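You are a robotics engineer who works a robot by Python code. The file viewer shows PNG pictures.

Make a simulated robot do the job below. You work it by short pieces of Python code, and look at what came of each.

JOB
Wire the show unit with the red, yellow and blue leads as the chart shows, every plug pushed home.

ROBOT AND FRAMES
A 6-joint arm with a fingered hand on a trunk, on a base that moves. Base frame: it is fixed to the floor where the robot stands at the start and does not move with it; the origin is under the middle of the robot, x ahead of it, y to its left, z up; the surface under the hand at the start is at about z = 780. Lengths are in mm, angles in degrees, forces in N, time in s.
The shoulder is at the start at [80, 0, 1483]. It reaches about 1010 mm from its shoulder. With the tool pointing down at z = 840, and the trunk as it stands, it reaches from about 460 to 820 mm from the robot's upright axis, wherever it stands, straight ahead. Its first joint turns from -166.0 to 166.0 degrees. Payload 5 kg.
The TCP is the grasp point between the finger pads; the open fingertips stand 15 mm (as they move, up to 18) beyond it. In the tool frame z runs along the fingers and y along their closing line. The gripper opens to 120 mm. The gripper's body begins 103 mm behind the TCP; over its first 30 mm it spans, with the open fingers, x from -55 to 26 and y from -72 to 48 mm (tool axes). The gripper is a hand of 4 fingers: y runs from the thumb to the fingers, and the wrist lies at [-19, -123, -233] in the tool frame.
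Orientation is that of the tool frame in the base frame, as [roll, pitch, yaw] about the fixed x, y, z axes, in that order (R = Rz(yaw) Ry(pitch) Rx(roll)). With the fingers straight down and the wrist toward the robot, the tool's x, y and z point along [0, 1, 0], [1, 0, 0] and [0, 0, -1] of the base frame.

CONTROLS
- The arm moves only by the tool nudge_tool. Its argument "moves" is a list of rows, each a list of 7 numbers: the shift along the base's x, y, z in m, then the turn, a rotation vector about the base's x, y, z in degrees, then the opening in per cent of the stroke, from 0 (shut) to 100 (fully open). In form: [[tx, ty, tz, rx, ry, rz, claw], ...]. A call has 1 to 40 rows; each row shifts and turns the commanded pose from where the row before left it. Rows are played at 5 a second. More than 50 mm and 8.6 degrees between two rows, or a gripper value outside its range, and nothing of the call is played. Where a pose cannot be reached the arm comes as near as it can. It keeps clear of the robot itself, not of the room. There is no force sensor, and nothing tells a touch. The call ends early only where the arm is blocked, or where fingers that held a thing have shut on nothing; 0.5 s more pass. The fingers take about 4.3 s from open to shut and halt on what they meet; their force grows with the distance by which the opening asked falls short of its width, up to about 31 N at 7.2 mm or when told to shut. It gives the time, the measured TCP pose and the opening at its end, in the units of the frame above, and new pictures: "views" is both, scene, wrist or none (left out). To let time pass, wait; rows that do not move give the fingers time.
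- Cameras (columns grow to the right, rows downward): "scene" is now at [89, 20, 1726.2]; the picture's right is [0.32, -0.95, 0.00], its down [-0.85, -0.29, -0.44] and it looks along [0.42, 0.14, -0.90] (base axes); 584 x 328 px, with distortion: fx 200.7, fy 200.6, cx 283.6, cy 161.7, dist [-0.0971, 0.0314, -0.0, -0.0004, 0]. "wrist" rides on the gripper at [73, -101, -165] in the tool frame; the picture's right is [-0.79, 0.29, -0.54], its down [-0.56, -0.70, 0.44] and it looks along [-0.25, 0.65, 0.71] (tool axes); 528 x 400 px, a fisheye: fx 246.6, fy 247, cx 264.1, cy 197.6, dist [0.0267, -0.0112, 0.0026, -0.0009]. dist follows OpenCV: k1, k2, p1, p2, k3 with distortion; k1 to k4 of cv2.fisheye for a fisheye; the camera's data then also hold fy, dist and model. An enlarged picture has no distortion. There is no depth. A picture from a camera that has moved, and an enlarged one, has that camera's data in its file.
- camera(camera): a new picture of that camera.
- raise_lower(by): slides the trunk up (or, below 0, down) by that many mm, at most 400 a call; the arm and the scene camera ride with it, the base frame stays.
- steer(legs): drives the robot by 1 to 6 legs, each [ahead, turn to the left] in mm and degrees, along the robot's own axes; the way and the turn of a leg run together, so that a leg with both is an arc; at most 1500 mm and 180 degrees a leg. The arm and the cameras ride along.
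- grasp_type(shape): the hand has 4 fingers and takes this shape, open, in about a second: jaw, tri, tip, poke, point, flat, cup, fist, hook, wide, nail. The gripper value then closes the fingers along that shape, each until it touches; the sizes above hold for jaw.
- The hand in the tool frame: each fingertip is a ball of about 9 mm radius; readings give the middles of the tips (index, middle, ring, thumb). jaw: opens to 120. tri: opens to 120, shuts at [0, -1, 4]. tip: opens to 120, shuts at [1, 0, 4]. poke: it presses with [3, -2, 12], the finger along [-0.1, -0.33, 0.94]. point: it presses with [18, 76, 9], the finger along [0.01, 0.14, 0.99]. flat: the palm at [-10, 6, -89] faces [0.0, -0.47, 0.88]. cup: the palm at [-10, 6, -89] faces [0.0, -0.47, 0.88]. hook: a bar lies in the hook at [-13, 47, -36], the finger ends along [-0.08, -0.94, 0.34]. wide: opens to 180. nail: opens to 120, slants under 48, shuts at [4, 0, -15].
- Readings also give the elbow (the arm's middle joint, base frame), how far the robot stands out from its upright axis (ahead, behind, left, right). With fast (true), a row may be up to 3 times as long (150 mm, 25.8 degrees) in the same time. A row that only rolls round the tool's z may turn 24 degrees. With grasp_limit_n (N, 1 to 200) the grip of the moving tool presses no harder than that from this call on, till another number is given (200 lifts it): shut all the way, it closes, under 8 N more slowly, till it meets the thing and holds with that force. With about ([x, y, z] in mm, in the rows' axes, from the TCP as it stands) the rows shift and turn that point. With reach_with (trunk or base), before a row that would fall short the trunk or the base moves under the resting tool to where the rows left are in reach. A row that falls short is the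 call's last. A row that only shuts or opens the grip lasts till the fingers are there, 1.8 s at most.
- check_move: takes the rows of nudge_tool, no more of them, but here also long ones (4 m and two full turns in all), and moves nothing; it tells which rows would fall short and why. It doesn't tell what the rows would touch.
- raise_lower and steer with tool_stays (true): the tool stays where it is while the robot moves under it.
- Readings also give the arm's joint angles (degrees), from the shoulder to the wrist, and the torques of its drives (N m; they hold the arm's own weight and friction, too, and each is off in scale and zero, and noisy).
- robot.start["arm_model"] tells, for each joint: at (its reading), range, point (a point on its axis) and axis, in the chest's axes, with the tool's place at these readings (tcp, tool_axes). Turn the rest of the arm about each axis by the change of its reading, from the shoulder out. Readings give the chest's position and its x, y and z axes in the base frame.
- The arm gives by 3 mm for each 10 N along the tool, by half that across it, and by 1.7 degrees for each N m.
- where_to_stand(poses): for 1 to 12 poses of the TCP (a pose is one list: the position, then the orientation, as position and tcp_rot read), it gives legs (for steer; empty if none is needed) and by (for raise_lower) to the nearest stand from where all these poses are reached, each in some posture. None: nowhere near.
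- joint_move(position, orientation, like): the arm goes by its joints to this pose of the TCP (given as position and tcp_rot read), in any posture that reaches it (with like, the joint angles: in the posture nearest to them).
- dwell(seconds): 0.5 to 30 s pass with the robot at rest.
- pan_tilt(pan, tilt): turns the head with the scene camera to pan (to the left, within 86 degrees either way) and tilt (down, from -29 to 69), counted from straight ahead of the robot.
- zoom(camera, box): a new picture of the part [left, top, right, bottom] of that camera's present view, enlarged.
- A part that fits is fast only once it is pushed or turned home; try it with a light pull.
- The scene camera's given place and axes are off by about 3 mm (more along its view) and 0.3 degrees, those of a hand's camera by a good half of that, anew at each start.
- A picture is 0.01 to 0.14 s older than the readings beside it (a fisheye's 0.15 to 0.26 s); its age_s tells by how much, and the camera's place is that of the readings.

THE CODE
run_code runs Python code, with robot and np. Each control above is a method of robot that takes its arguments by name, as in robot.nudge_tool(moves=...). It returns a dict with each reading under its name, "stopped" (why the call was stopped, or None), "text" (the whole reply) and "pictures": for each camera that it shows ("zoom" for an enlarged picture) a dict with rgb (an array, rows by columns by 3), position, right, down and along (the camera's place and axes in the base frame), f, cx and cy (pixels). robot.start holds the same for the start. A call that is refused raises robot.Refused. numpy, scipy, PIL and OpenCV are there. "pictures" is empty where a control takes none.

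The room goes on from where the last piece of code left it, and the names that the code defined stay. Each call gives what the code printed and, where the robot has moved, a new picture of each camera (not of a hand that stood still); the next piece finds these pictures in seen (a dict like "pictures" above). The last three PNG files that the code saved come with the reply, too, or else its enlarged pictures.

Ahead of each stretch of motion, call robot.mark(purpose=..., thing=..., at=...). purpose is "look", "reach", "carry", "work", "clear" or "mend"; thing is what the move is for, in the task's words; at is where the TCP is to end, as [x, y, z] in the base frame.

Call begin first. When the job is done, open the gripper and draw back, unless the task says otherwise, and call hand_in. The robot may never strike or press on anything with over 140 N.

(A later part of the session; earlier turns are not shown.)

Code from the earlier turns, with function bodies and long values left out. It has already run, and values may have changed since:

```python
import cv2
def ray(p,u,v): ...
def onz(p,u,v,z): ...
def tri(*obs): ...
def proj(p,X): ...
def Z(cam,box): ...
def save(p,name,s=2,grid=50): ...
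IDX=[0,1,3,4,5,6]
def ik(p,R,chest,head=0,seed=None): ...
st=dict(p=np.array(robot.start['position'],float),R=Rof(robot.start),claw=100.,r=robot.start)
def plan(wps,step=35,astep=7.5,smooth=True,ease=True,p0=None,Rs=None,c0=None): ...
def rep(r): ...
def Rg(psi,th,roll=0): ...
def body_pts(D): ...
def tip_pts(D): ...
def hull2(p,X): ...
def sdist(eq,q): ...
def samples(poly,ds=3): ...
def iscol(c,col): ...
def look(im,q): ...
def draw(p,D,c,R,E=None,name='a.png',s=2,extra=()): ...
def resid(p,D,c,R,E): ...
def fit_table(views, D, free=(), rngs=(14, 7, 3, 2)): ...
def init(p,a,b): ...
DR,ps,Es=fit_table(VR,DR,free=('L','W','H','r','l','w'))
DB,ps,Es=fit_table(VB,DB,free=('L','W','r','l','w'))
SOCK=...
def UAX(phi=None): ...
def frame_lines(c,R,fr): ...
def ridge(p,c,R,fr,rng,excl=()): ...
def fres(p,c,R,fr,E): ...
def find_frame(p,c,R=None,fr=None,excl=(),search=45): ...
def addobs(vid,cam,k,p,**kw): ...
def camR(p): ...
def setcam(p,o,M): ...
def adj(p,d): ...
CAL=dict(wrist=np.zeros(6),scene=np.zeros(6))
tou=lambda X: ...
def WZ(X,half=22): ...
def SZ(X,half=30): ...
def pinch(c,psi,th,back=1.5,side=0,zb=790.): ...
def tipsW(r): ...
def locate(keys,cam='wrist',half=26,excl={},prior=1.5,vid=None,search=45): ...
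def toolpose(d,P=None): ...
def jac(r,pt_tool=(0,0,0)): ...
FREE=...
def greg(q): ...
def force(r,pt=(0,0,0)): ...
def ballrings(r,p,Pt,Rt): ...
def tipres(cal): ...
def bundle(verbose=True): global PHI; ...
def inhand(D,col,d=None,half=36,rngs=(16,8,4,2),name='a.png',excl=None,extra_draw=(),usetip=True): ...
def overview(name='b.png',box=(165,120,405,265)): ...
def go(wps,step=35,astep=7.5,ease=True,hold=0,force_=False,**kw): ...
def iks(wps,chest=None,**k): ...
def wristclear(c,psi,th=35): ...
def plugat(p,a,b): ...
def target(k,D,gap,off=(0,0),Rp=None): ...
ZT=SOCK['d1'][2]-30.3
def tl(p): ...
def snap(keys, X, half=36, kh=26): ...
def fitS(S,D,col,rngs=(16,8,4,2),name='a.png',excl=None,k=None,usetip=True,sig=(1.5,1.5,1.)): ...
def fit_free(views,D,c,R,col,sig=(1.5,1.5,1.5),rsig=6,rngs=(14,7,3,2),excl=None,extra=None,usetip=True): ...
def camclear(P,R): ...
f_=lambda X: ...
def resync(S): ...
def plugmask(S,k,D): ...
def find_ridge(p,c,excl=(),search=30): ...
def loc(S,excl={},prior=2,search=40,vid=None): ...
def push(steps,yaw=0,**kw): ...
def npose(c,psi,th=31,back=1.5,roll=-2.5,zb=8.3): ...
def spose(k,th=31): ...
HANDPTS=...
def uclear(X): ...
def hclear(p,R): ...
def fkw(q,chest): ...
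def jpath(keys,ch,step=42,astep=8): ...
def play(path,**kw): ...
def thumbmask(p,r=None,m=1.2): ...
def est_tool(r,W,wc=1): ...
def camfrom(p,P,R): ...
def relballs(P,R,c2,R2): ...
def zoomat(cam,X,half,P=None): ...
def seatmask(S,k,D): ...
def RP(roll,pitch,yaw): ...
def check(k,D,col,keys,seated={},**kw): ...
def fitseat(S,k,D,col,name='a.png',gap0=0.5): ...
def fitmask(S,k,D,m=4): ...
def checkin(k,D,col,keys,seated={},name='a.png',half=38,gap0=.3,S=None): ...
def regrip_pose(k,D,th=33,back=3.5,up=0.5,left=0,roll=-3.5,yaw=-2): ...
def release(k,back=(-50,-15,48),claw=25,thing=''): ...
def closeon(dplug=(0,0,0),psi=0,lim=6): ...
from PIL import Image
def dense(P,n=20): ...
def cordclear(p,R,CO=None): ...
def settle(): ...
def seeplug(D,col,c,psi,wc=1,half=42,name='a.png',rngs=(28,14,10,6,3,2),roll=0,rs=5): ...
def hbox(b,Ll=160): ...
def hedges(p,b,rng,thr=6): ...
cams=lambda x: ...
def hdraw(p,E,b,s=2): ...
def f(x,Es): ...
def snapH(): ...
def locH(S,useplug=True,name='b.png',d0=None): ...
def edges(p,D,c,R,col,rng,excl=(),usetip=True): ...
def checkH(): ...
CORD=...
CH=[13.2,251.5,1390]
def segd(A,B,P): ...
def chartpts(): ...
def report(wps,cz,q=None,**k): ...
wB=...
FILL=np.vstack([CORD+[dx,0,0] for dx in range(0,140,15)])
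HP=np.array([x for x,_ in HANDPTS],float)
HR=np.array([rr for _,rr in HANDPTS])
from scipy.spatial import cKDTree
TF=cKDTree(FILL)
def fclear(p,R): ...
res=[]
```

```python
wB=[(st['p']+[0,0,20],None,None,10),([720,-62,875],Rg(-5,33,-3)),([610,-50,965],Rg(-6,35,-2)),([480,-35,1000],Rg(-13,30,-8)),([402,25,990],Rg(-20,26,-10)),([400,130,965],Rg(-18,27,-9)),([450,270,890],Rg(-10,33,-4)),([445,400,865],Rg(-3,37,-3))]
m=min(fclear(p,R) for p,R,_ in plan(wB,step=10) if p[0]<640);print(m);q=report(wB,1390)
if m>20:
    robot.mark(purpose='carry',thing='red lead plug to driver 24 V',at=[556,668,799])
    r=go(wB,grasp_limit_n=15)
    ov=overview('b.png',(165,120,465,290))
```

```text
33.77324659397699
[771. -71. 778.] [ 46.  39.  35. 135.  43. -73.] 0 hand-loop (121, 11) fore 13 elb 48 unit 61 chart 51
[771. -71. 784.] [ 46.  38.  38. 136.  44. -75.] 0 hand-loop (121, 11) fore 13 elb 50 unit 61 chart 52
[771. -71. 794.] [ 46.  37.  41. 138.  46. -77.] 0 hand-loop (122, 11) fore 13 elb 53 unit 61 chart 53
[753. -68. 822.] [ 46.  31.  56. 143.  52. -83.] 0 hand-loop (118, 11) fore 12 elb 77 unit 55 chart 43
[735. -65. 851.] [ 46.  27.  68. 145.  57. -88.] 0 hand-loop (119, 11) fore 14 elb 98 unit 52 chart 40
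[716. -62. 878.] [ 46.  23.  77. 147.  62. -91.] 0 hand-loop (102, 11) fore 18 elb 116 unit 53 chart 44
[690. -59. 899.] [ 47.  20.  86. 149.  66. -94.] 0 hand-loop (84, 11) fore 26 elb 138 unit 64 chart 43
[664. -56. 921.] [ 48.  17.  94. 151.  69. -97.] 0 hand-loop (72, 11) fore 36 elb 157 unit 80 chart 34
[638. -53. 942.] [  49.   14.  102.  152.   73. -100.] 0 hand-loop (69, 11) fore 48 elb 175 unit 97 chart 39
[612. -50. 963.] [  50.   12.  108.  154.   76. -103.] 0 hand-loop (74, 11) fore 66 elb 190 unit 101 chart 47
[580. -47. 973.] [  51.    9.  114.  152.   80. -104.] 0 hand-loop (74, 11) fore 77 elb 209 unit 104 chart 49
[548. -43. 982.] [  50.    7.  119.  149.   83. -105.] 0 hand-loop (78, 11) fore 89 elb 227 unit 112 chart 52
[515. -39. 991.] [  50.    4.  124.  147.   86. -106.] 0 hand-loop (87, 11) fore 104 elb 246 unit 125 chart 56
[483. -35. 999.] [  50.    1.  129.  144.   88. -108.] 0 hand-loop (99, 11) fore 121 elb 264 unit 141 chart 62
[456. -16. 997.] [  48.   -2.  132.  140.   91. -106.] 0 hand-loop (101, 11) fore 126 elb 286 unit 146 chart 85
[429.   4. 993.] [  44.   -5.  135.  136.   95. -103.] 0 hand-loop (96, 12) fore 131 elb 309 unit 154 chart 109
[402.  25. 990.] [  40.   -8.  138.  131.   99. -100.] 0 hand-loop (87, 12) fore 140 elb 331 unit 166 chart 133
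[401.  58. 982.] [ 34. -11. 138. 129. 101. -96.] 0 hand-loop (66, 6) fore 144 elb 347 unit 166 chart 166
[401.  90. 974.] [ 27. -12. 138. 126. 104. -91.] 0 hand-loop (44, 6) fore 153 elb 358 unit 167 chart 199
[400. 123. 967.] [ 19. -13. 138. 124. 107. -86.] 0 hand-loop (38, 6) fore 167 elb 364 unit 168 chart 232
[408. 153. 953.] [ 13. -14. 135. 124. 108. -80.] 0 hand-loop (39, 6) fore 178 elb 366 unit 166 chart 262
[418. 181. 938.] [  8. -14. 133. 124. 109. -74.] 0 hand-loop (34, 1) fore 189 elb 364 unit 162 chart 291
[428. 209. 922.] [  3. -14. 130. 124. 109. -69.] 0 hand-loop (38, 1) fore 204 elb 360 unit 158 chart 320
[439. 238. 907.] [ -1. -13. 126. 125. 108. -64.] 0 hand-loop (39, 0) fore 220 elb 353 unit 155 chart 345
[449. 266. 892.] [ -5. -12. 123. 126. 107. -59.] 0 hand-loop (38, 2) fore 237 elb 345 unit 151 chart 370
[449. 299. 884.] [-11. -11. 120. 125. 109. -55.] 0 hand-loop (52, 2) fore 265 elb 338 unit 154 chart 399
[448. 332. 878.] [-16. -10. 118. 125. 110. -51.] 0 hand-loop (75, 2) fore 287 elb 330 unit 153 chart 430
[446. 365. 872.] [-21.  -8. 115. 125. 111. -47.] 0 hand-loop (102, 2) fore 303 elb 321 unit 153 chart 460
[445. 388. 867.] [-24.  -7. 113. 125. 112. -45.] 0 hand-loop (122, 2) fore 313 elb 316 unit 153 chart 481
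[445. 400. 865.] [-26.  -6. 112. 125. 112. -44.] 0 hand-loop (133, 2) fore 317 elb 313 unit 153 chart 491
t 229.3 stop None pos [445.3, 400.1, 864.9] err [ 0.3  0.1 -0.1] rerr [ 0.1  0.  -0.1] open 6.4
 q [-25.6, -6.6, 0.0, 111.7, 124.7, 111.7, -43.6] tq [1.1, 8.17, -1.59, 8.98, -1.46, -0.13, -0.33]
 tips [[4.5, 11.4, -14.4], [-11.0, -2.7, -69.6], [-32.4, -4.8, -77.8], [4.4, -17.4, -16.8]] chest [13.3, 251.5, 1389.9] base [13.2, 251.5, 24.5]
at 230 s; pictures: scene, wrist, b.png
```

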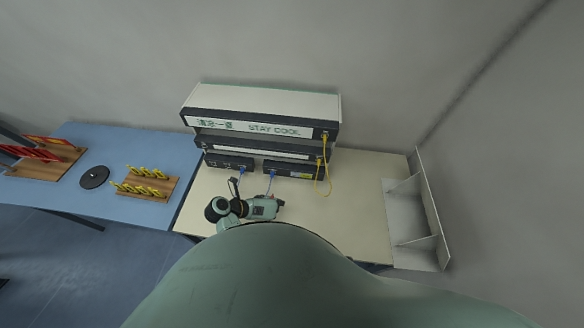

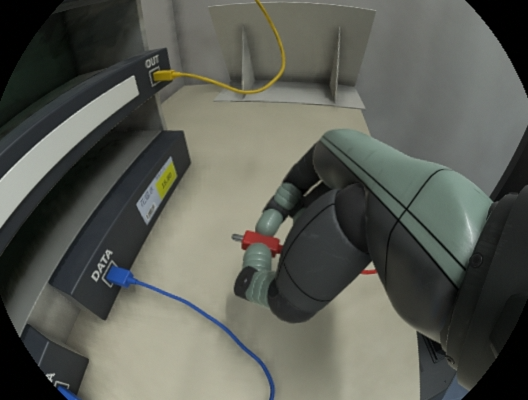

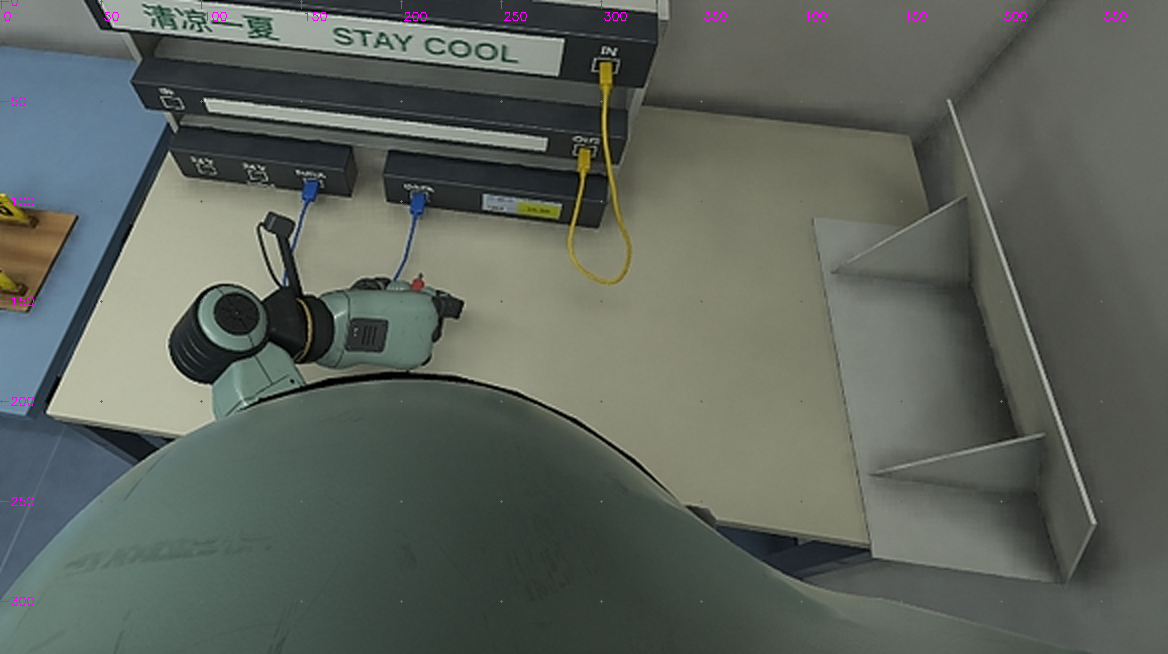

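```python
for x_ in (360,400,440):
  for y_ in (320,370):
    o=[]
    for ps_ in (-110,-100,-90,-80,-70):
        p,R=npose(np.array([x_,y_,788.]),ps_-2,th=29,zb=7.3,back=3);ok=[]
        for cz in (1420,1480,1520,1556):
            q,e=ik(p,R,[13.2,251.5,cz],24.5,seed=np.array([0,20,0,40,150,100,30.]))[0]
            if e<.1: ok.append(cz)
        o.append((ps_,ok,round(uclear(p+R@[-19,-123,-233])),q[[4,5]].round(0).tolist()))
    print(x_,y_,o)
print([onz(ov,u,v,786).round(0)[:2].tolist() for u,v in [(240,190),(280,205),(310,225),(335,247),(25,207),(85,72)]])
```

```text
360 320 [(-110, [], 85, [164.0, 102.0]), (-100, [], 97, [164.0, 103.0]), (-90, [], 115, [164.0, 103.0]), (-80, [], 137, [164.0, 104.0]), (-70, [1520], 162, [164.0, 104.0])]
360 370 [(-110, [], 81, [164.0, 99.0]), (-100, [], 94, [164.0, 100.0]), (-90, [], 111, [164.0, 101.0]), (-80, [], 133, [164.0, 102.0]), (-70, [], 159, [164.0, 102.0])]
400 320 [(-110, [], 45, [164.0, 82.0]), (-100, [], 57, [164.0, 83.0]), (-90, [], 75, [164.0, 95.0]), (-80, [], 97, [164.0, 96.0]), (-70, [1520, 1556], 122, [163.0, 99.0])]
400 370 [(-110, [], 41, [164.0, 81.0]), (-100, [], 54, [164.0, 82.0]), (-90, [], 71, [164.0, 83.0]), (-80, [], 93, [164.0, 85.0]), (-70, [], 119, [164.0, 91.0])]
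440 320 [(-110, [], 5, [164.0, 81.0]), (-100, [], 17, [164.0, 86.0]), (-90, [], 35, [164.0, 88.0]), (-80, [], 57, [164.0, 89.0]), (-70, [1480, 1520], 83, [162.0, 89.0])]
440 370 [(-110, [], 1, [164.0, 80.0]), (-100, [], 14, [164.0, 83.0]), (-90, [], 31, [164.0, 87.0]), (-80, [], 53, [164.0, 88.0]), (-70, [1480], 79, [164.0, 89.0])]
[[386.0, 313.0], [371.0, 214.0], [341.0, 141.0], [307.0, 82.0], [237.0, 800.0], [633.0, 836.0]]
at 230 s; pictures: none, as the robot has not moved
```

```python
def feas(x_,y_,ps_,ro=-2.5,dy=-2,th=30,czs=(1390,1440,1480,1520,1556)):
    p,R=npose(np.array([x_,y_,788.]),ps_+dy,th=th,roll=ro,zb=7.3,back=3);ok=[]
    for cz in czs:
        q,e=ik(p,R,[13.2,251.5,cz],24.5,seed=np.array([0,20,0,50,150,100,10.]))[0]
        if e<.1: ok.append((cz,int(q[4]),int(q[5])))
    return ps_,round(uclear(p+R@[-19,-123,-233])),ok
for x_,y_ in ((350,360),(380,345),(410,330),(410,370)):
    print(x_,y_)
    for ps_ in (-105,-95,-85,-75): print('   ',feas(x_,y_,ps_,-12,2))
for x_,y_ in ((480,750),(400,750),(330,700)):
    print(x_,y_)
    for ps_ in (-30,0,30,60,90,120): print('   ',feas(x_,y_,ps_))
```

```text
350 360
    (-105, 77, [])
    (-95, 93, [])
    (-85, 115, [])
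    (-75, 142, [])
380 345
    (-105, 48, [])
    (-95, 64, [])
    (-85, 86, [])
    (-75, 113, [])
410 330
    (-105, 19, [])
    (-95, 36, [])
    (-85, 57, [])
    (-75, 84, [])
410 370
    (-105, 16, [])
    (-95, 33, [])
    (-85, 55, [])
    (-75, 81, [])
480 750
    (-30, 191, [])
    (0, 243, [])
    (30, 280, [(1390, 132, 89), (1440, 131, 80)])
    (60, 289, [(1390, 134, 69), (1440, 131, 63), (1480, 128, 57), (1520, 121, 51)])
    (90, 250, [(1390, 157, 47), (1440, 153, 39), (1480, 148, 32), (1520, 139, 25), (1556, 120, 19)])
    (120, 172, [(1556, 71, -15)])
400 750
    (-30, 257, [])
    (0, 320, [])
    (30, 360, [(1390, 133, 97), (1440, 133, 89), (1480, 132, 80)])
    (60, 369, [(1390, 133, 77), (1440, 131, 71), (1480, 129, 66), (1520, 125, 60), (1556, 118, 54)])
    (90, 330, [(1390, 150, 52), (1440, 146, 45), (1480, 142, 39), (1520, 134, 33), (1556, 124, 28)])
    (120, 252, [])
330 700
    (-30, 305, [])
    (0, 381, [(1440, 148, 104)])
    (30, 433, [(1390, 133, 105), (1440, 135, 98), (1480, 135, 92), (1520, 135, 85)])
    (60, 442, [(1390, 132, 84), (1440, 131, 78), (1480, 130, 73), (1520, 127, 68), (1556, 125, 64)])
    (90, 403, [(1390, 145, 56), (1440, 142, 49), (1480, 138, 44), (1520, 132, 39), (1556, 125, 35)])
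    (120, 325, [])
at 230 s; pictures: none, as the robot has not moved
```

```python
wC=[([425,560,950],Rg(20,40,-3)),([405,700,1110],Rg(45,53,-5)),([398,775,1222],Rg(56,63,-6))]
q=report(wC,1390)
RpV=RP(0,-1,1);P1,R1=target('v24',DR,14,Rp=RpV);Ph,Rh=target('v24',DR,-9.3,Rp=RpV);print(P1,camclear(Ph,Rh),Ph+Rh@[77,-109,-174])
wD=[([368,728,1130],Rg(56,58,-5)),([345,680,1020],Rg(50,50,-4)),([385,650,925],Rg(25,40,-3)),([470,650,855],Rg(8,33,-2)),(P1+[-30,-3,14],R1),(P1,R1,None,18)]
q=report(wD,1390,q,p0=np.array(wC[-1][0],float),Rs=wC[-1][1])
for k in ('v24','lbin'):
    Ph,Rh=target(k,DR,-20,Rp=RpV);print(k,ik(Ph,Rh,CH,24.5,seed=q)[0])
```

```text
[444. 410. 870.] [-27.  -6. 112. 124. 112. -44.] 0 hand-loop (141, 2) fore 321 elb 312 unit 154 chart 502
[441. 430. 881.] [-30.  -5. 113. 123. 113. -46.] 0 hand-loop (158, 2) fore 329 elb 310 unit 156 chart 522
[438. 459. 897.] [-34.  -4. 114. 122. 113. -48.] 0 hand-loop (184, 2) fore 337 elb 308 unit 159 chart 552
[434. 488. 912.] [-37.  -3. 115. 121. 113. -51.] 0 hand-loop (212, 2) fore 343 elb 306 unit 159 chart 582
[430. 517. 927.] [-40.  -1. 116. 120. 113. -53.] 0 hand-loop (241, 2) fore 348 elb 306 unit 159 chart 609
[427. 546. 943.] [-42.   1. 116. 120. 113. -56.] 0 hand-loop (270, 2) fore 351 elb 306 unit 159 chart 635
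[423. 571. 963.] [-44.   2. 117. 119. 112. -59.] 0 hand-loop (296, 2) fore 355 elb 308 unit 159 chart 655
[420. 593. 988.] [-46.   4. 119. 117. 110. -62.] 0 hand-loop (321, 2) fore 359 elb 311 unit 159 chart 669
[ 417.  614. 1012.] [-48.   5. 121. 116. 109. -65.] 0 hand-loop (342, 2) fore 364 elb 314 unit 160 chart 684
[ 414.  636. 1037.] [-50.   7. 122. 116. 107. -68.] 0 hand-loop (360, 2) fore 369 elb 317 unit 160 chart 700
[ 411.  658. 1062.] [-51.   8. 124. 116. 105. -71.] 0 hand-loop (377, 4) fore 375 elb 322 unit 161 chart 718
[ 408.  679. 1086.] [-52.  10. 125. 116. 103. -73.] 0 hand-loop (392, 4) fore 381 elb 327 unit 161 chart 736
[ 405.  701. 1111.] [-53.  12. 126. 116. 100. -76.] 0 hand-loop (408, 4) fore 389 elb 332 unit 161 chart 754
[ 403.  719. 1139.] [-53.  14. 127. 117.  98. -78.] 0 hand-loop (424, 4) fore 396 elb 338 unit 161 chart 772
[ 402.  737. 1166.] [-53.  16. 127. 118.  96. -81.] 0 hand-loop (441, 4) fore 405 elb 345 unit 162 chart 790
[ 400.  756. 1193.] [-53.  19. 127. 119.  94. -82.] 0 hand-loop (459, 4) fore 414 elb 352 unit 168 chart 809
[ 399.  769. 1212.] [-53.  21. 128. 120.  93. -84.] 0 hand-loop (472, 4) fore 420 elb 358 unit 174 chart 817
[ 398.  775. 1222.] [-53.  22. 128. 121.  92. -84.] 0 hand-loop (479, 4) fore 423 elb 361 unit 177 chart 820
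[558.3 667.5 799.5] 25.472086226964315 [559.6 776.4 989.5]
[ 395.  770. 1212.] [-54.  20. 128. 121.  92. -84.] 0 hand-loop (473, 4) fore 419 elb 357 unit 177 chart 814
[ 388.  760. 1192.] [-54.  17. 129. 121.  93. -82.] 0 hand-loop (462, 4) fore 411 elb 350 unit 177 chart 803
[ 379.  745. 1163.] [-55.  13. 130. 121.  93. -80.] 0 hand-loop (448, 4) fore 400 elb 341 unit 182 chart 787
[ 370.  730. 1135.] [-56.   9. 131. 120.  93. -78.] 0 hand-loop (435, 4) fore 390 elb 332 unit 190 chart 771
[ 363.  717. 1105.] [-57.   6. 130. 120.  94. -75.] 0 hand-loop (426, 4) fore 384 elb 328 unit 197 chart 763
[ 356.  704. 1075.] [-58.   4. 129. 119.  96. -72.] 0 hand-loop (418, 4) fore 379 elb 323 unit 205 chart 751
[ 350.  691. 1045.] [-59.   1. 127. 119.  97. -68.] 0 hand-loop (412, 4) fore 374 elb 320 unit 212 chart 739
[ 347.  679. 1015.] [-59.  -0. 125. 118.  99. -65.] 0 hand-loop (405, 4) fore 372 elb 318 unit 218 chart 731
[357. 671. 991.] [-58.   2. 119. 118. 103. -61.] 0 hand-loop (398, 4) fore 374 elb 320 unit 211 chart 730
[368. 663. 966.] [-56.   4. 114. 118. 107. -57.] 0 hand-loop (393, 4) fore 375 elb 322 unit 204 chart 731
[378. 655. 941.] [-54.   7. 108. 119. 111. -52.] 0 hand-loop (383, 2) fore 376 elb 324 unit 196 chart 731
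[394. 650. 917.] [-51.   9. 102. 121. 113. -48.] 0 hand-loop (372, 2) fore 375 elb 324 unit 182 chart 729
[420. 650. 896.] [-47.  13.  94. 124. 113. -45.] 0 hand-loop (364, 2) fore 372 elb 323 unit 158 chart 732
[446. 650. 875.] [-43.  17.  86. 127. 113. -41.] 0 hand-loop (359, 2) fore 368 elb 321 unit 134 chart 734
[472. 650. 854.] [-40.  21.  77. 131. 112. -36.] 0 hand-loop (357, 2) fore 366 elb 320 unit 110 chart 727
[498. 657. 835.] [-37.  26.  67. 134. 109. -31.] 0 hand-loop (363, 2) fore 364 elb 320 unit 84 chart 726
[525. 664. 816.] [-34.  32.  55. 137. 105. -25.] 0 hand-loop (371, 2) fore 366 elb 321 unit 55 chart 726
[542. 666. 807.] [-33.  35.  48. 138. 102. -23.] 0 hand-loop (374, 2) fore 367 elb 321 unit 37 chart 725
[553. 667. 802.] [-32.  37.  43. 138.  99. -22.] 0 hand-loop (376, 2) fore 367 elb 321 unit 27 chart 725
[558. 668. 799.] [-32.  38.  41. 138.  98. -21.] 0 hand-loop (378, 2) fore 367 elb 322 unit 21 chart 725
v24 (array([-29.3,  45.7,   0. ,  26.1, 137.2,  91. , -18. ]), np.float64(4.086674836296263e-13))
lbin (array([-33.4,  53. ,   0. ,  37.3, 136.3, 107.2, -27.8]), np.float64(3.897937943194989e-13))
at 230 s; pictures: none, as the robot has not moved
```

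```python
r=go(wC,step=30);r=settle()
ov=overview('b.png',(110,110,310,260))
```

```text
t 237.0 stop None pos [397.3, 773.2, 1221.7] err [-0.7 -1.8 -0.3] rerr [0.3 0.1 0.2] open 6.4
 q [-53.2, 20.9, 0.0, 128.3, 121.4, 92.1, -84.3] tq [0.16, 17.55, -1.64, 6.46, -0.96, -1.82, -0.35]
 tips [[4.5, 11.4, -14.4], [-11.0, -2.7, -69.6], [-32.4, -4.8, -77.8], [4.4, -17.4, -16.8]] chest [13.2, 251.5, 1389.9] base [13.2, 251.5, 24.5]
t 237.6 stop None pos [397.2, 773.2, 1221.4] err [-0.8 -1.8 -0.6] rerr [0.3 0.1 0.2] open 6.4
 q [-53.2, 20.9, 0.0, 128.3, 121.4, 92.0, -84.2] tq [0.63, 17.69, -1.61, 7.1, -0.87, -1.75, -0.4]
 tips [[4.5, 11.4, -14.4], [-11.0, -2.7, -69.6], [-32.4, -4.8, -77.8], [4.4, -17.4, -16.8]] chest [13.1, 251.5, 1389.9] base [13.2, 251.5, 24.5]
at 238 s; pictures: scene, wrist, b.png
```

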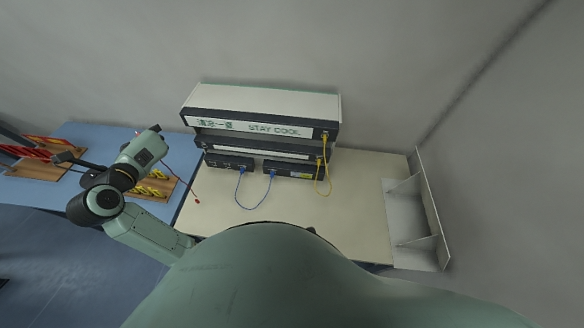

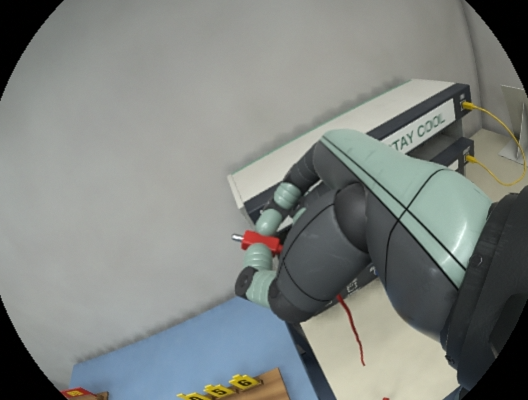

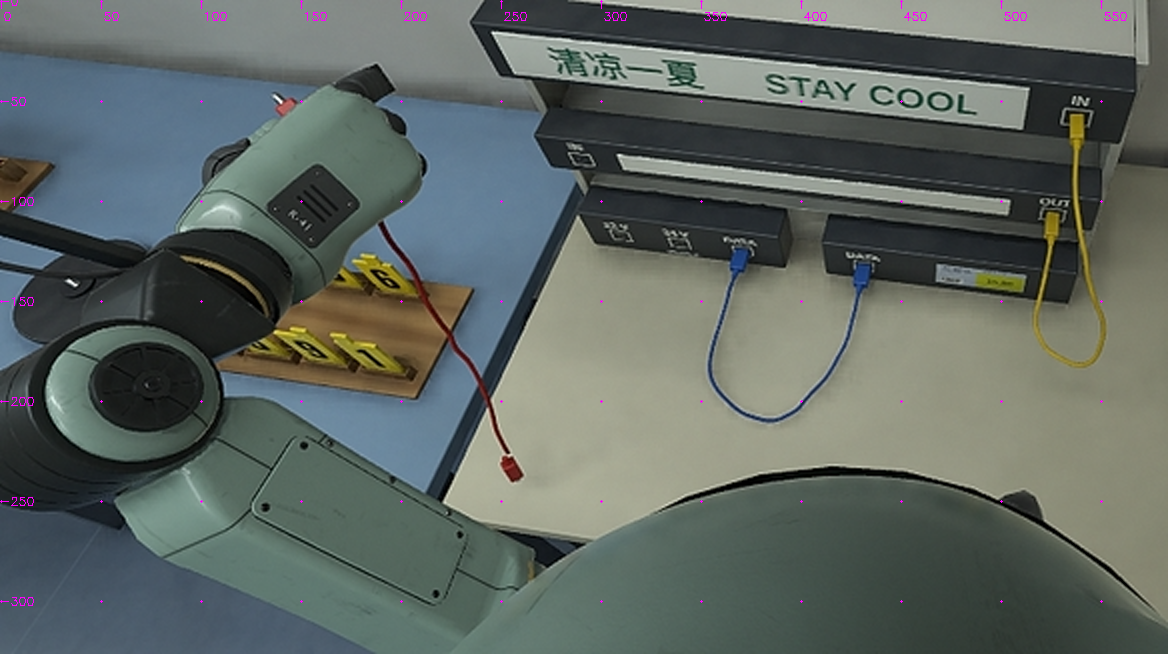

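```python
r=robot.dwell(seconds=2);rep(r)
ov=overview('b.png',(150,160,250,235));wz=adj(Z('wrist',[300,270,430,400]),CAL['wrist']);save(wz,'c.png')
```

```text
t 242.7 stop None pos [397.3, 773.2, 1221.4] err [-0.7 -1.8 -0.6] rerr [0.3 0.1 0.2] open 6.4
 q [-53.2, 20.9, 0.0, 128.3, 121.4, 92.0, -84.2] tq [0.52, 17.6, -1.68, 6.94, -0.85, -1.77, -0.41]
 tips [[4.5, 11.4, -14.4], [-11.0, -2.7, -69.6], [-32.4, -4.8, -77.8], [4.4, -17.4, -16.8]] chest [13.2, 251.5, 1389.9] base [13.2, 251.5, 24.5]
at 244 s; pictures: scene, wrist, b.png, c.png
```

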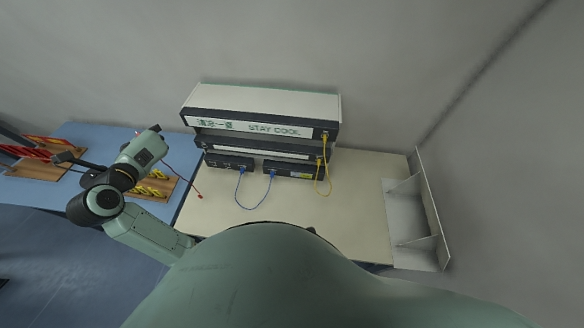

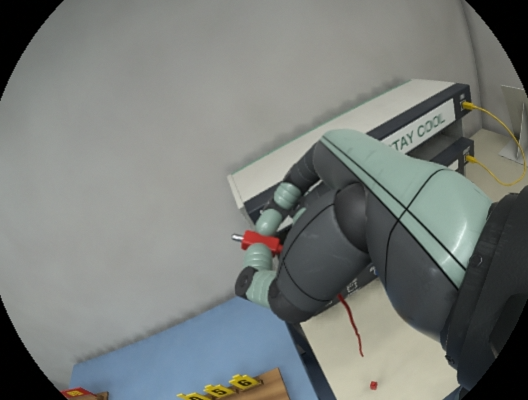

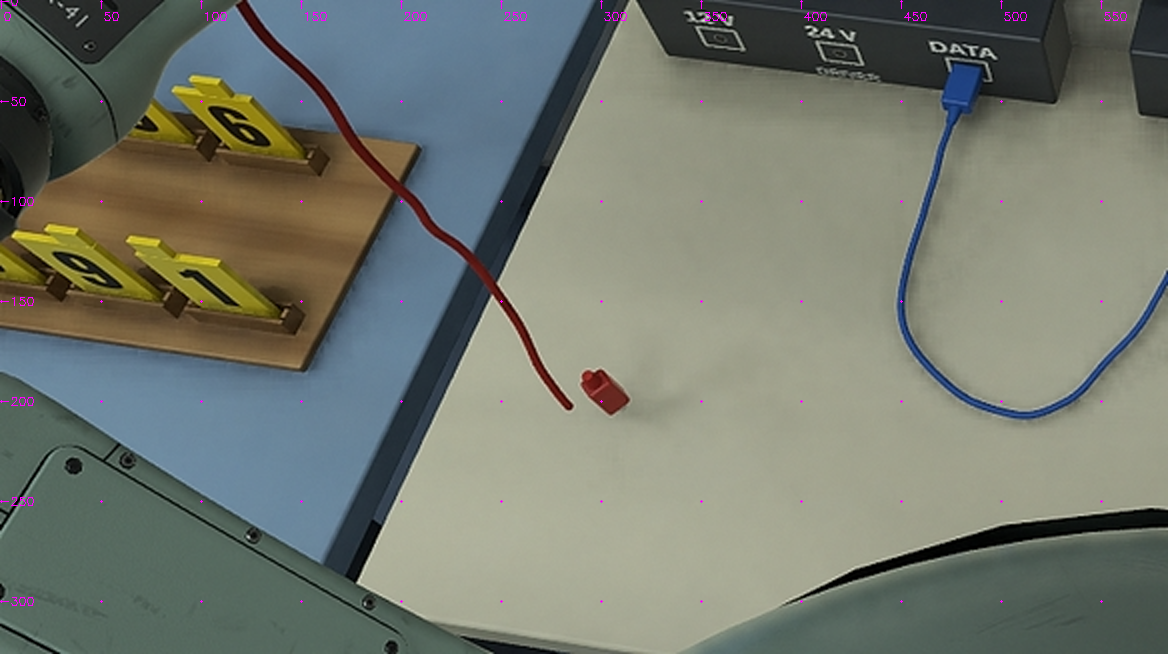

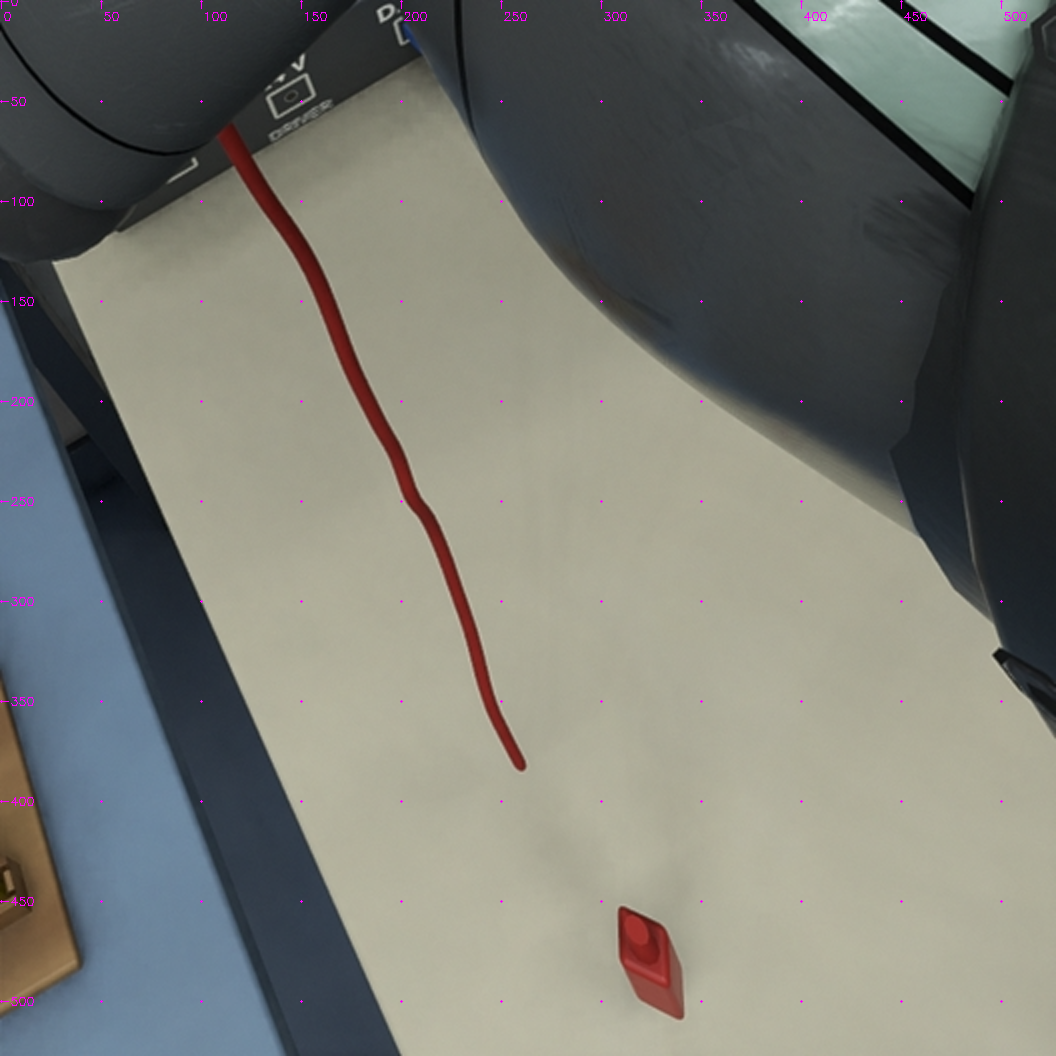

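```python
r=go([(st['p']+[6,6,-16],None),(st['p']+[6,6,-32],None)],step=7);r=settle()
ov=overview('b.png',(150,160,250,235));wz=adj(Z('wrist',[300,270,430,400]),CAL['wrist']);save(wz,'c.png')
```

```text
t 248.2 stop None pos [404.5, 779.2, 1190.4] err [ 0.5 -1.8  0.4] rerr [0.3 0.1 0.2] open 6.4
 q [-52.5, 18.1, 0.0, 125.2, 122.0, 88.6, -79.4] tq [-0.01, 17.38, -1.65, 6.49, -1.07, -1.74, -0.42]
 tips [[4.5, 11.4, -14.4], [-11.0, -2.7, -69.6], [-32.4, -4.8, -77.8], [4.4, -17.4, -16.8]] chest [13.2, 251.6, 1389.9] base [13.2, 251.5, 24.5]
t 248.9 stop None pos [404.4, 779.4, 1190.2] err [ 0.4 -1.6  0.2] rerr [0.3 0.1 0.2] open 6.4
 q [-52.6, 18.1, 0.0, 125.1, 122.0, 88.6, -79.4] tq [0.64, 17.8, -1.56, 7.53, -1.08, -1.72, -0.38]
 tips [[4.5, 11.4, -14.4], [-11.0, -2.7, -69.6], [-32.4, -4.8, -77.8], [4.4, -17.4, -16.8]] chest [13.2, 251.5, 1389.9] base [13.2, 251.5, 24.5]
at 249 s; pictures: scene, wrist, b.png, c.png
```

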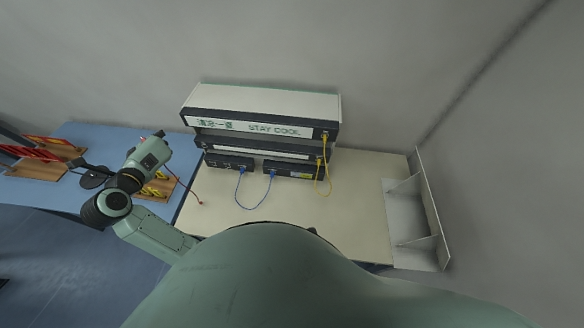

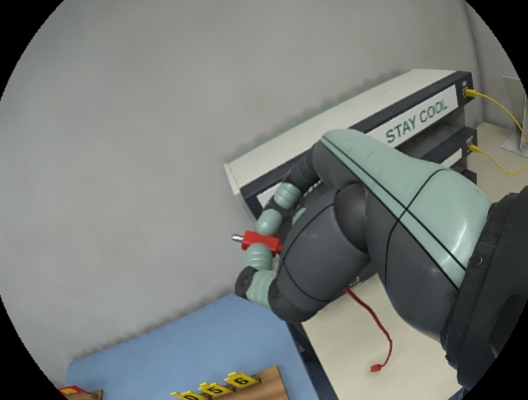

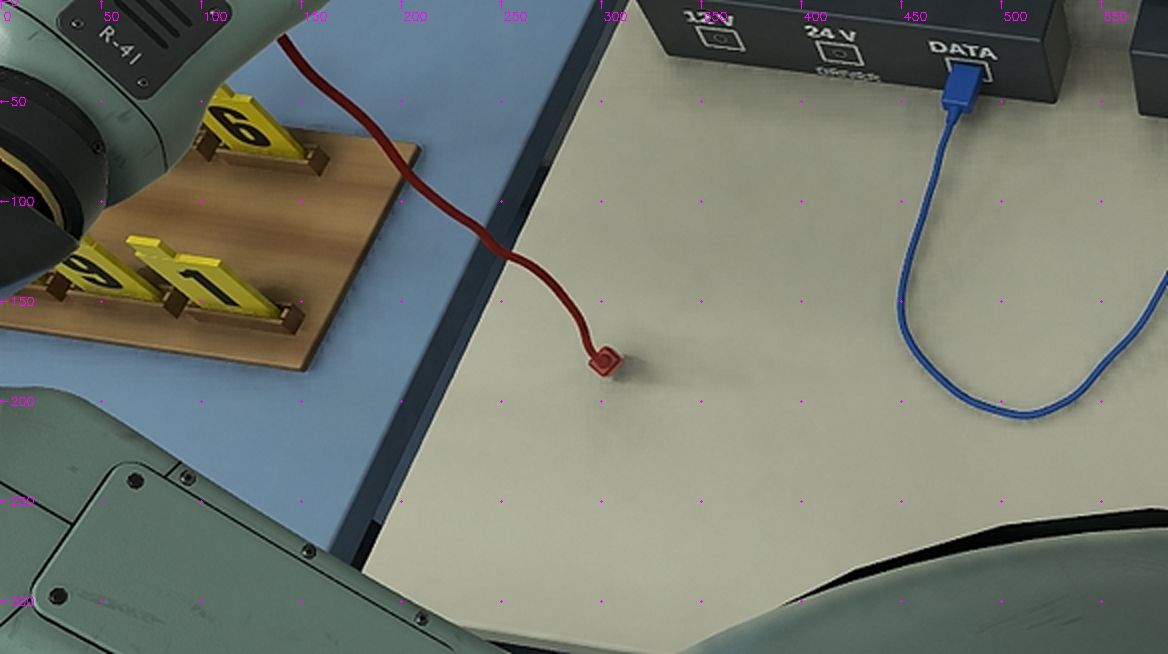

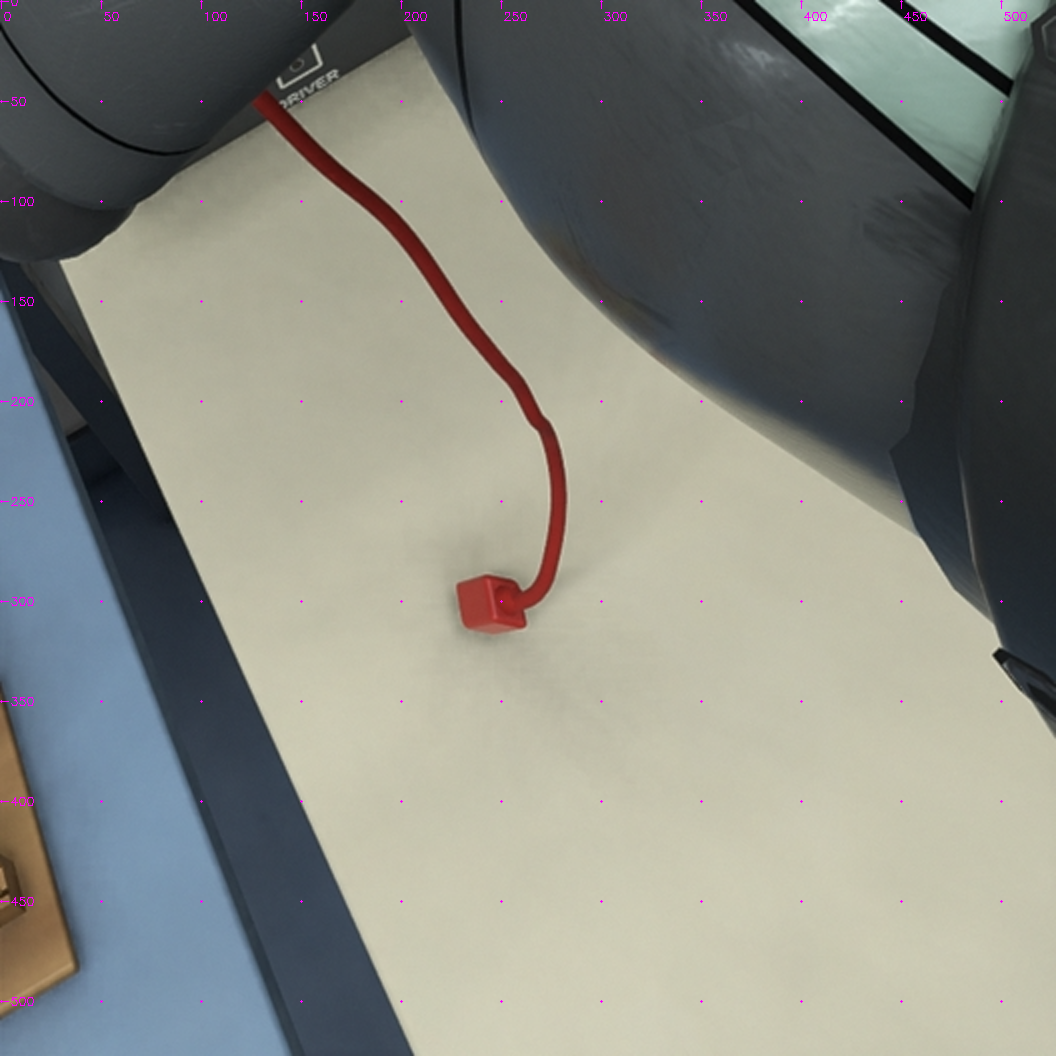

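```python
print(tri((ov,302,180),(wz,243,302)))
wD=[([372,730,1115],Rg(54,57,-5)),([350,682,1015],Rg(46,49,-4)),([390,652,925],Rg(24,40,-3))]
r=go(wD,step=30);r=settle()
ov=overview('b.png',(150,155,280,245))
```

```text
(array([381.9, 728.6, 803.7]), array([0., 0.]))
t 252.2 stop None pos [388.8, 652.7, 924.6] err [-1.2  0.7 -0.4] rerr [ 0.2 -0.1  0.2] open 6.7
 q [-52.2, 8.8, 0.0, 102.9, 120.6, 112.9, -48.9] tq [0.4, 15.4, -1.74, 8.69, -1.4, -0.13, -0.24]
 tips [[4.5, 11.4, -14.4], [-11.0, -2.7, -69.6], [-32.4, -4.8, -77.8], [4.4, -17.4, -16.8]] chest [13.3, 251.6, 1389.9] base [13.2, 251.5, 24.5]
t 252.7 stop None pos [388.5, 652.8, 924.9] err [-1.5  0.8 -0.1] rerr [0.2 0.  0.3] open 6.5
 q [-52.2, 8.8, 0.0, 103.0, 120.7, 112.9, -49.1] tq [0.26, 14.34, -1.44, 8.63, -1.49, -0.26, -0.35]
 tips [[4.5, 11.4, -14.4], [-11.0, -2.7, -69.6], [-32.4, -4.8, -77.8], [4.4, -17.4, -16.8]] chest [13.2, 251.5, 1389.9] base [13.2, 251.5, 24.5]
at 253 s; pictures: scene, wrist, b.png
```

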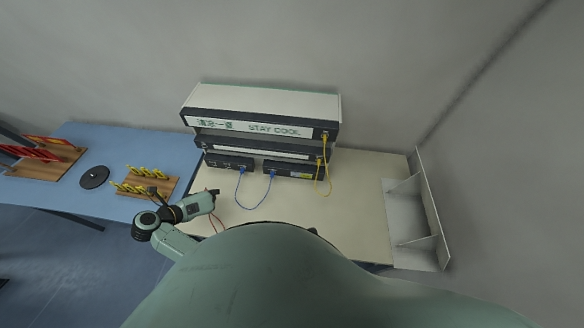

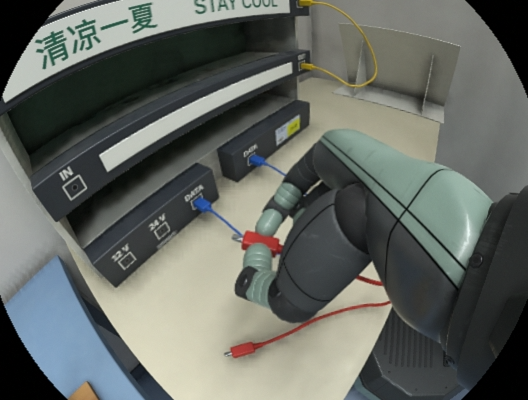

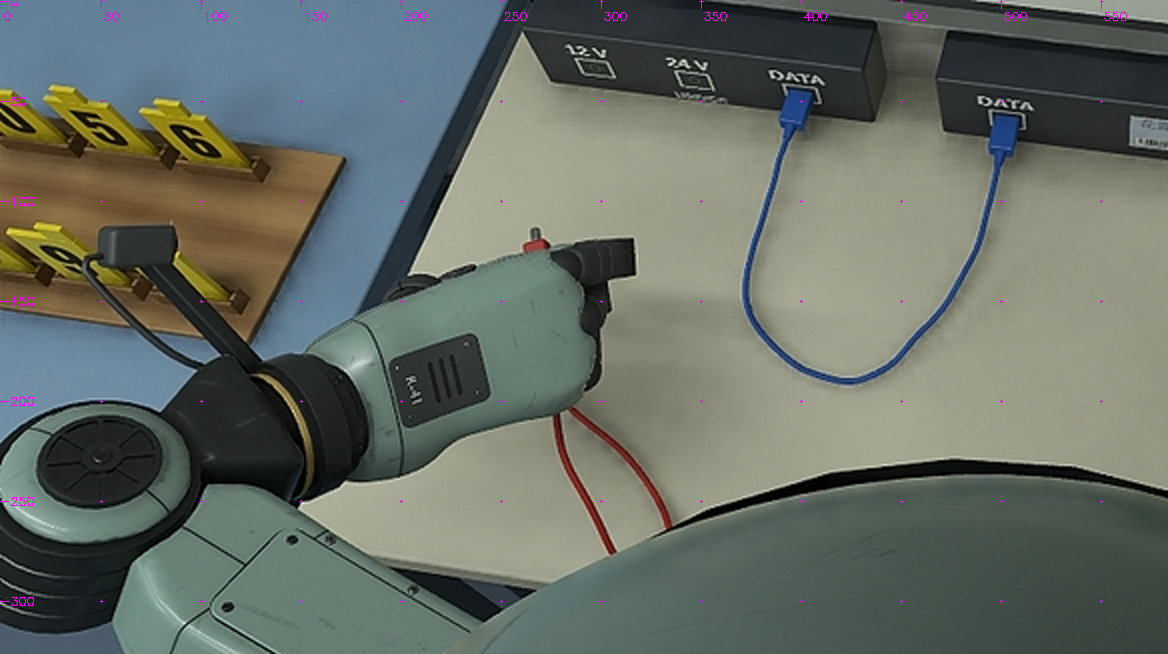

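```python
RpV=RP(12,0,2);P1,R1=target('v24',DR,14,Rp=RpV);Ph,Rh=target('v24',DR,-9.3,Rp=RpV);print(camclear(Ph,Rh),Ph+Rh@[77,-109,-174])
wD=[([470,652,860],Rg(8,33,6)),(P1+[-28,-3,14],R1),(P1,R1,None,18)]
r=go(wD,step=30,grasp_limit_n=26);r=settle();FREE.append((r['joint angles'],r['joint torques']))
S=snap(['v24','v12','d1'],SOCK['v24']-UAX()[:,0]*24,44,kh=24); loc(S,seatmask(S,'d1',DB)); fitS(S,DR,'red',k='v24',excl=[[thumbmask(S['plug'])]],usetip=False,rngs=(28,16,8,4,2))
relballs(S['Pt'],S['Rt'],S['c'],S['R'])
ov=overview('b.png',(150,155,280,245))
```

```text
22.817231926653204 [ 565.1  736.9 1007.9]
t 255.2 stop None pos [557.8, 668.5, 799.6] err [-0.1 -1.3  0.3] rerr [ 0.  -0.1 -0. ] open 4.5
 q [-28.8, 29.6, 0.0, 60.3, 145.0, 96.7, -26.3] tq [0.55, 23.86, -1.73, 8.18, -1.21, 0.31, -0.3]
 tips [[7.2, 9.9, -14.8], [-11.0, -2.7, -69.6], [-32.4, -4.8, -77.8], [4.3, -15.6, -15.8]] chest [13.2, 251.4, 1389.9] base [13.2, 251.5, 24.5]
t 255.8 stop None pos [557.8, 668.8, 799.4] err [-0.1 -1.   0.1] rerr [-0.1 -0.1 -0.1] open 4.4
 q [-28.8, 29.6, 0.0, 60.2, 145.0, 96.7, -26.3] tq [0.45, 22.76, -1.0, 8.85, -1.22, 0.3, -0.29]
 tips [[5.1, 10.7, -13.3], [-11.0, -2.7, -69.6], [-32.4, -4.8, -77.8], [3.1, -16.2, -16.2]] chest [13.2, 251.5, 1389.9] base [13.2, 251.5, 24.5]
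skip d1 [4, 6, 4, 26]
skip d1 [4, 6, 4, 26]
loc dp [ 0.  -1.1  0.2] dr [0.14, -0.09, -0.12] rms 0.25 [[62, 20, 58, 18], [87, 14, 77, 17]]
fit c [555.  669.4 811.1] rpy [9.3 0.2 5.3] med 0.26 [[89, 0]]
 in tool [  3.9  -3.7 -11.3] change [ 0.4 -0.3 -0.8] [-2.7  0.2 -0.7] | tool-cmd [-1.  -1.4 -0.4] [ 0.  -0.1 -0.2]
 TIP (in,left,up) [-14.64, -1.85, -1.35] face [-23.94, -2.04, -1.31] roll,pitch,yaw [9.3 0.3 1.1]
 balls in plug frame [array([ -1.3, -14.4,   1.5]), array([-2.1, 12.5,  4.6])]
at 256 s; pictures: scene, wrist, a.png, b.png
```

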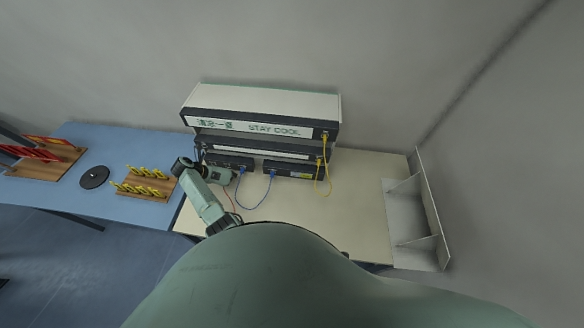

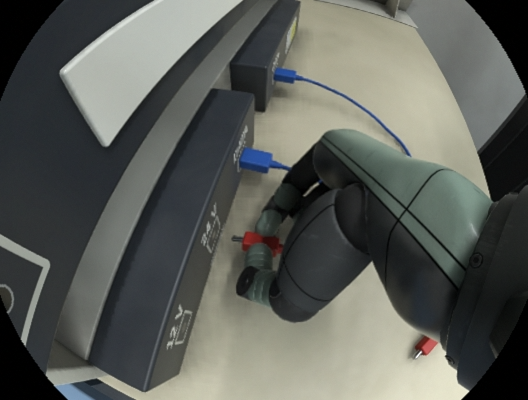

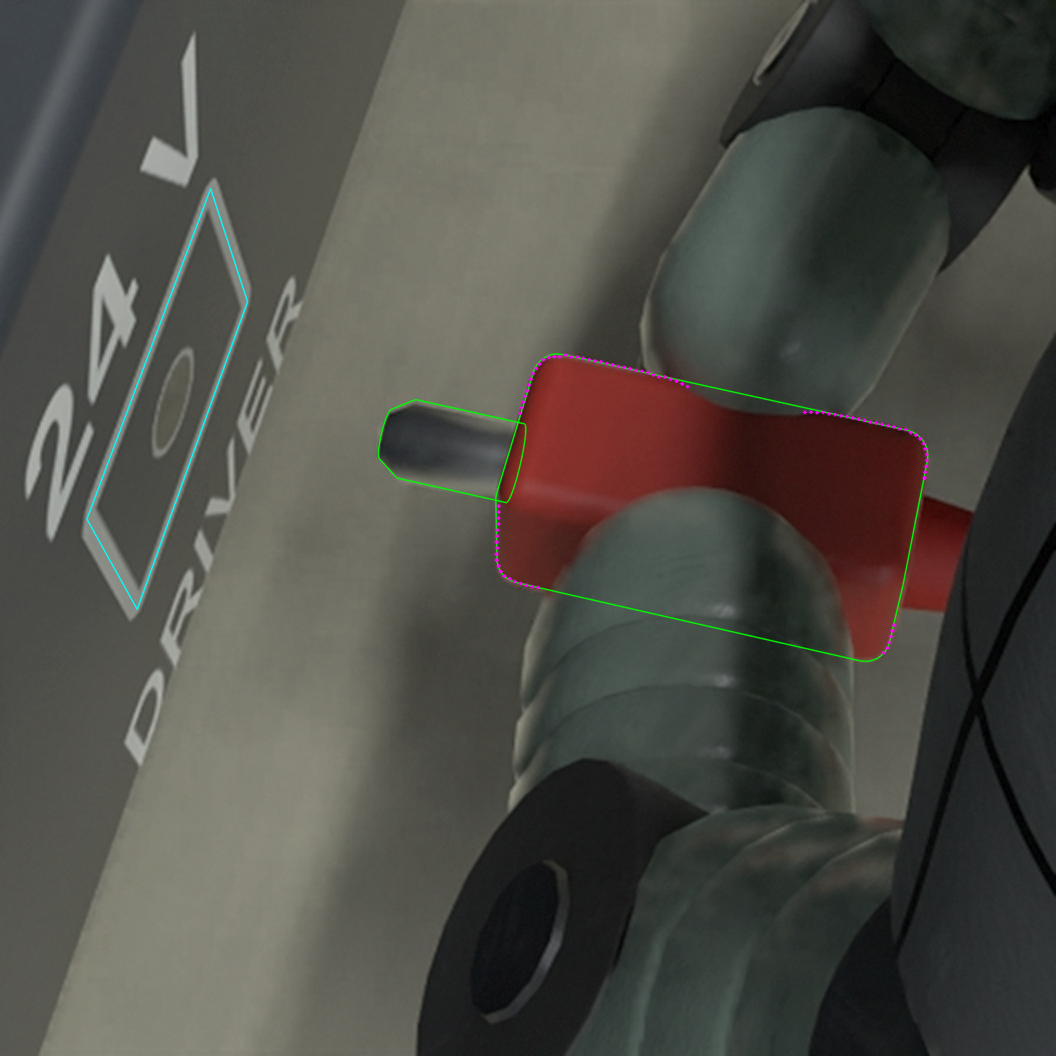

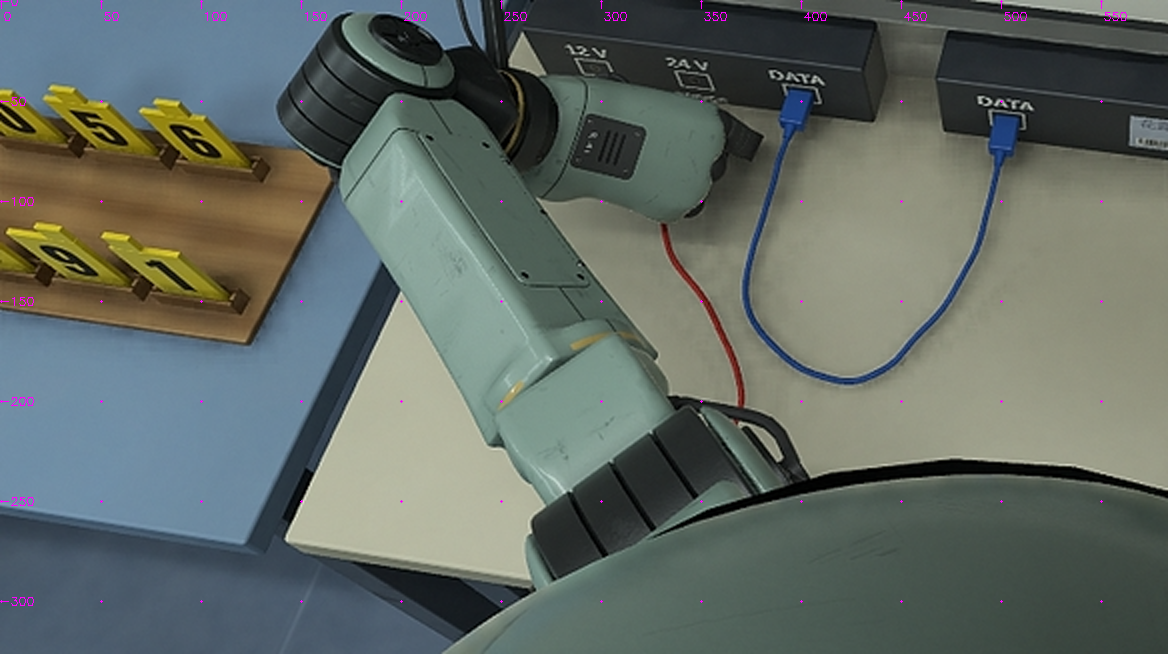

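```python
sb=SZ(SOCK['out']+[0,40,10],26);save(sb,'a.png')
def onface(p,u,v,off=0):
    o,d=ray(p,u,v);U=UAX();t=((SOCK['d1']+U[:,0]*off-o)@U[:,0])/(d@U[:,0]);return o+t*d
cm=S['Pt']+S['Rt']@[77,-109,-174];sc=SZ(cm,22)
im=cv2.resize(sc['rgb'],None,fx=2,fy=2,interpolation=cv2.INTER_CUBIC);im=np.clip(im*1.8,0,255).astype(np.uint8);cv2.circle(im,tuple((proj(sc,cm)[0]*2).astype(int)),4,(255,0,0),-1);Image.fromarray(im).save('b.png')
print([(z,proj(sb,SOCK['out']+[0,0,z])[0].round(0).tolist()) for z in (-25,-20,0,20,25,30,35,40)])
```

```text
[(-25, [370.0, 244.0]), (-20, [372.0, 236.0]), (0, [379.0, 206.0]), (20, [387.0, 175.0]), (25, [389.0, 167.0]), (30, [391.0, 159.0]), (35, [393.0, 150.0]), (40, [395.0, 142.0])]
at 256 s; pictures: a.png, b.png
```

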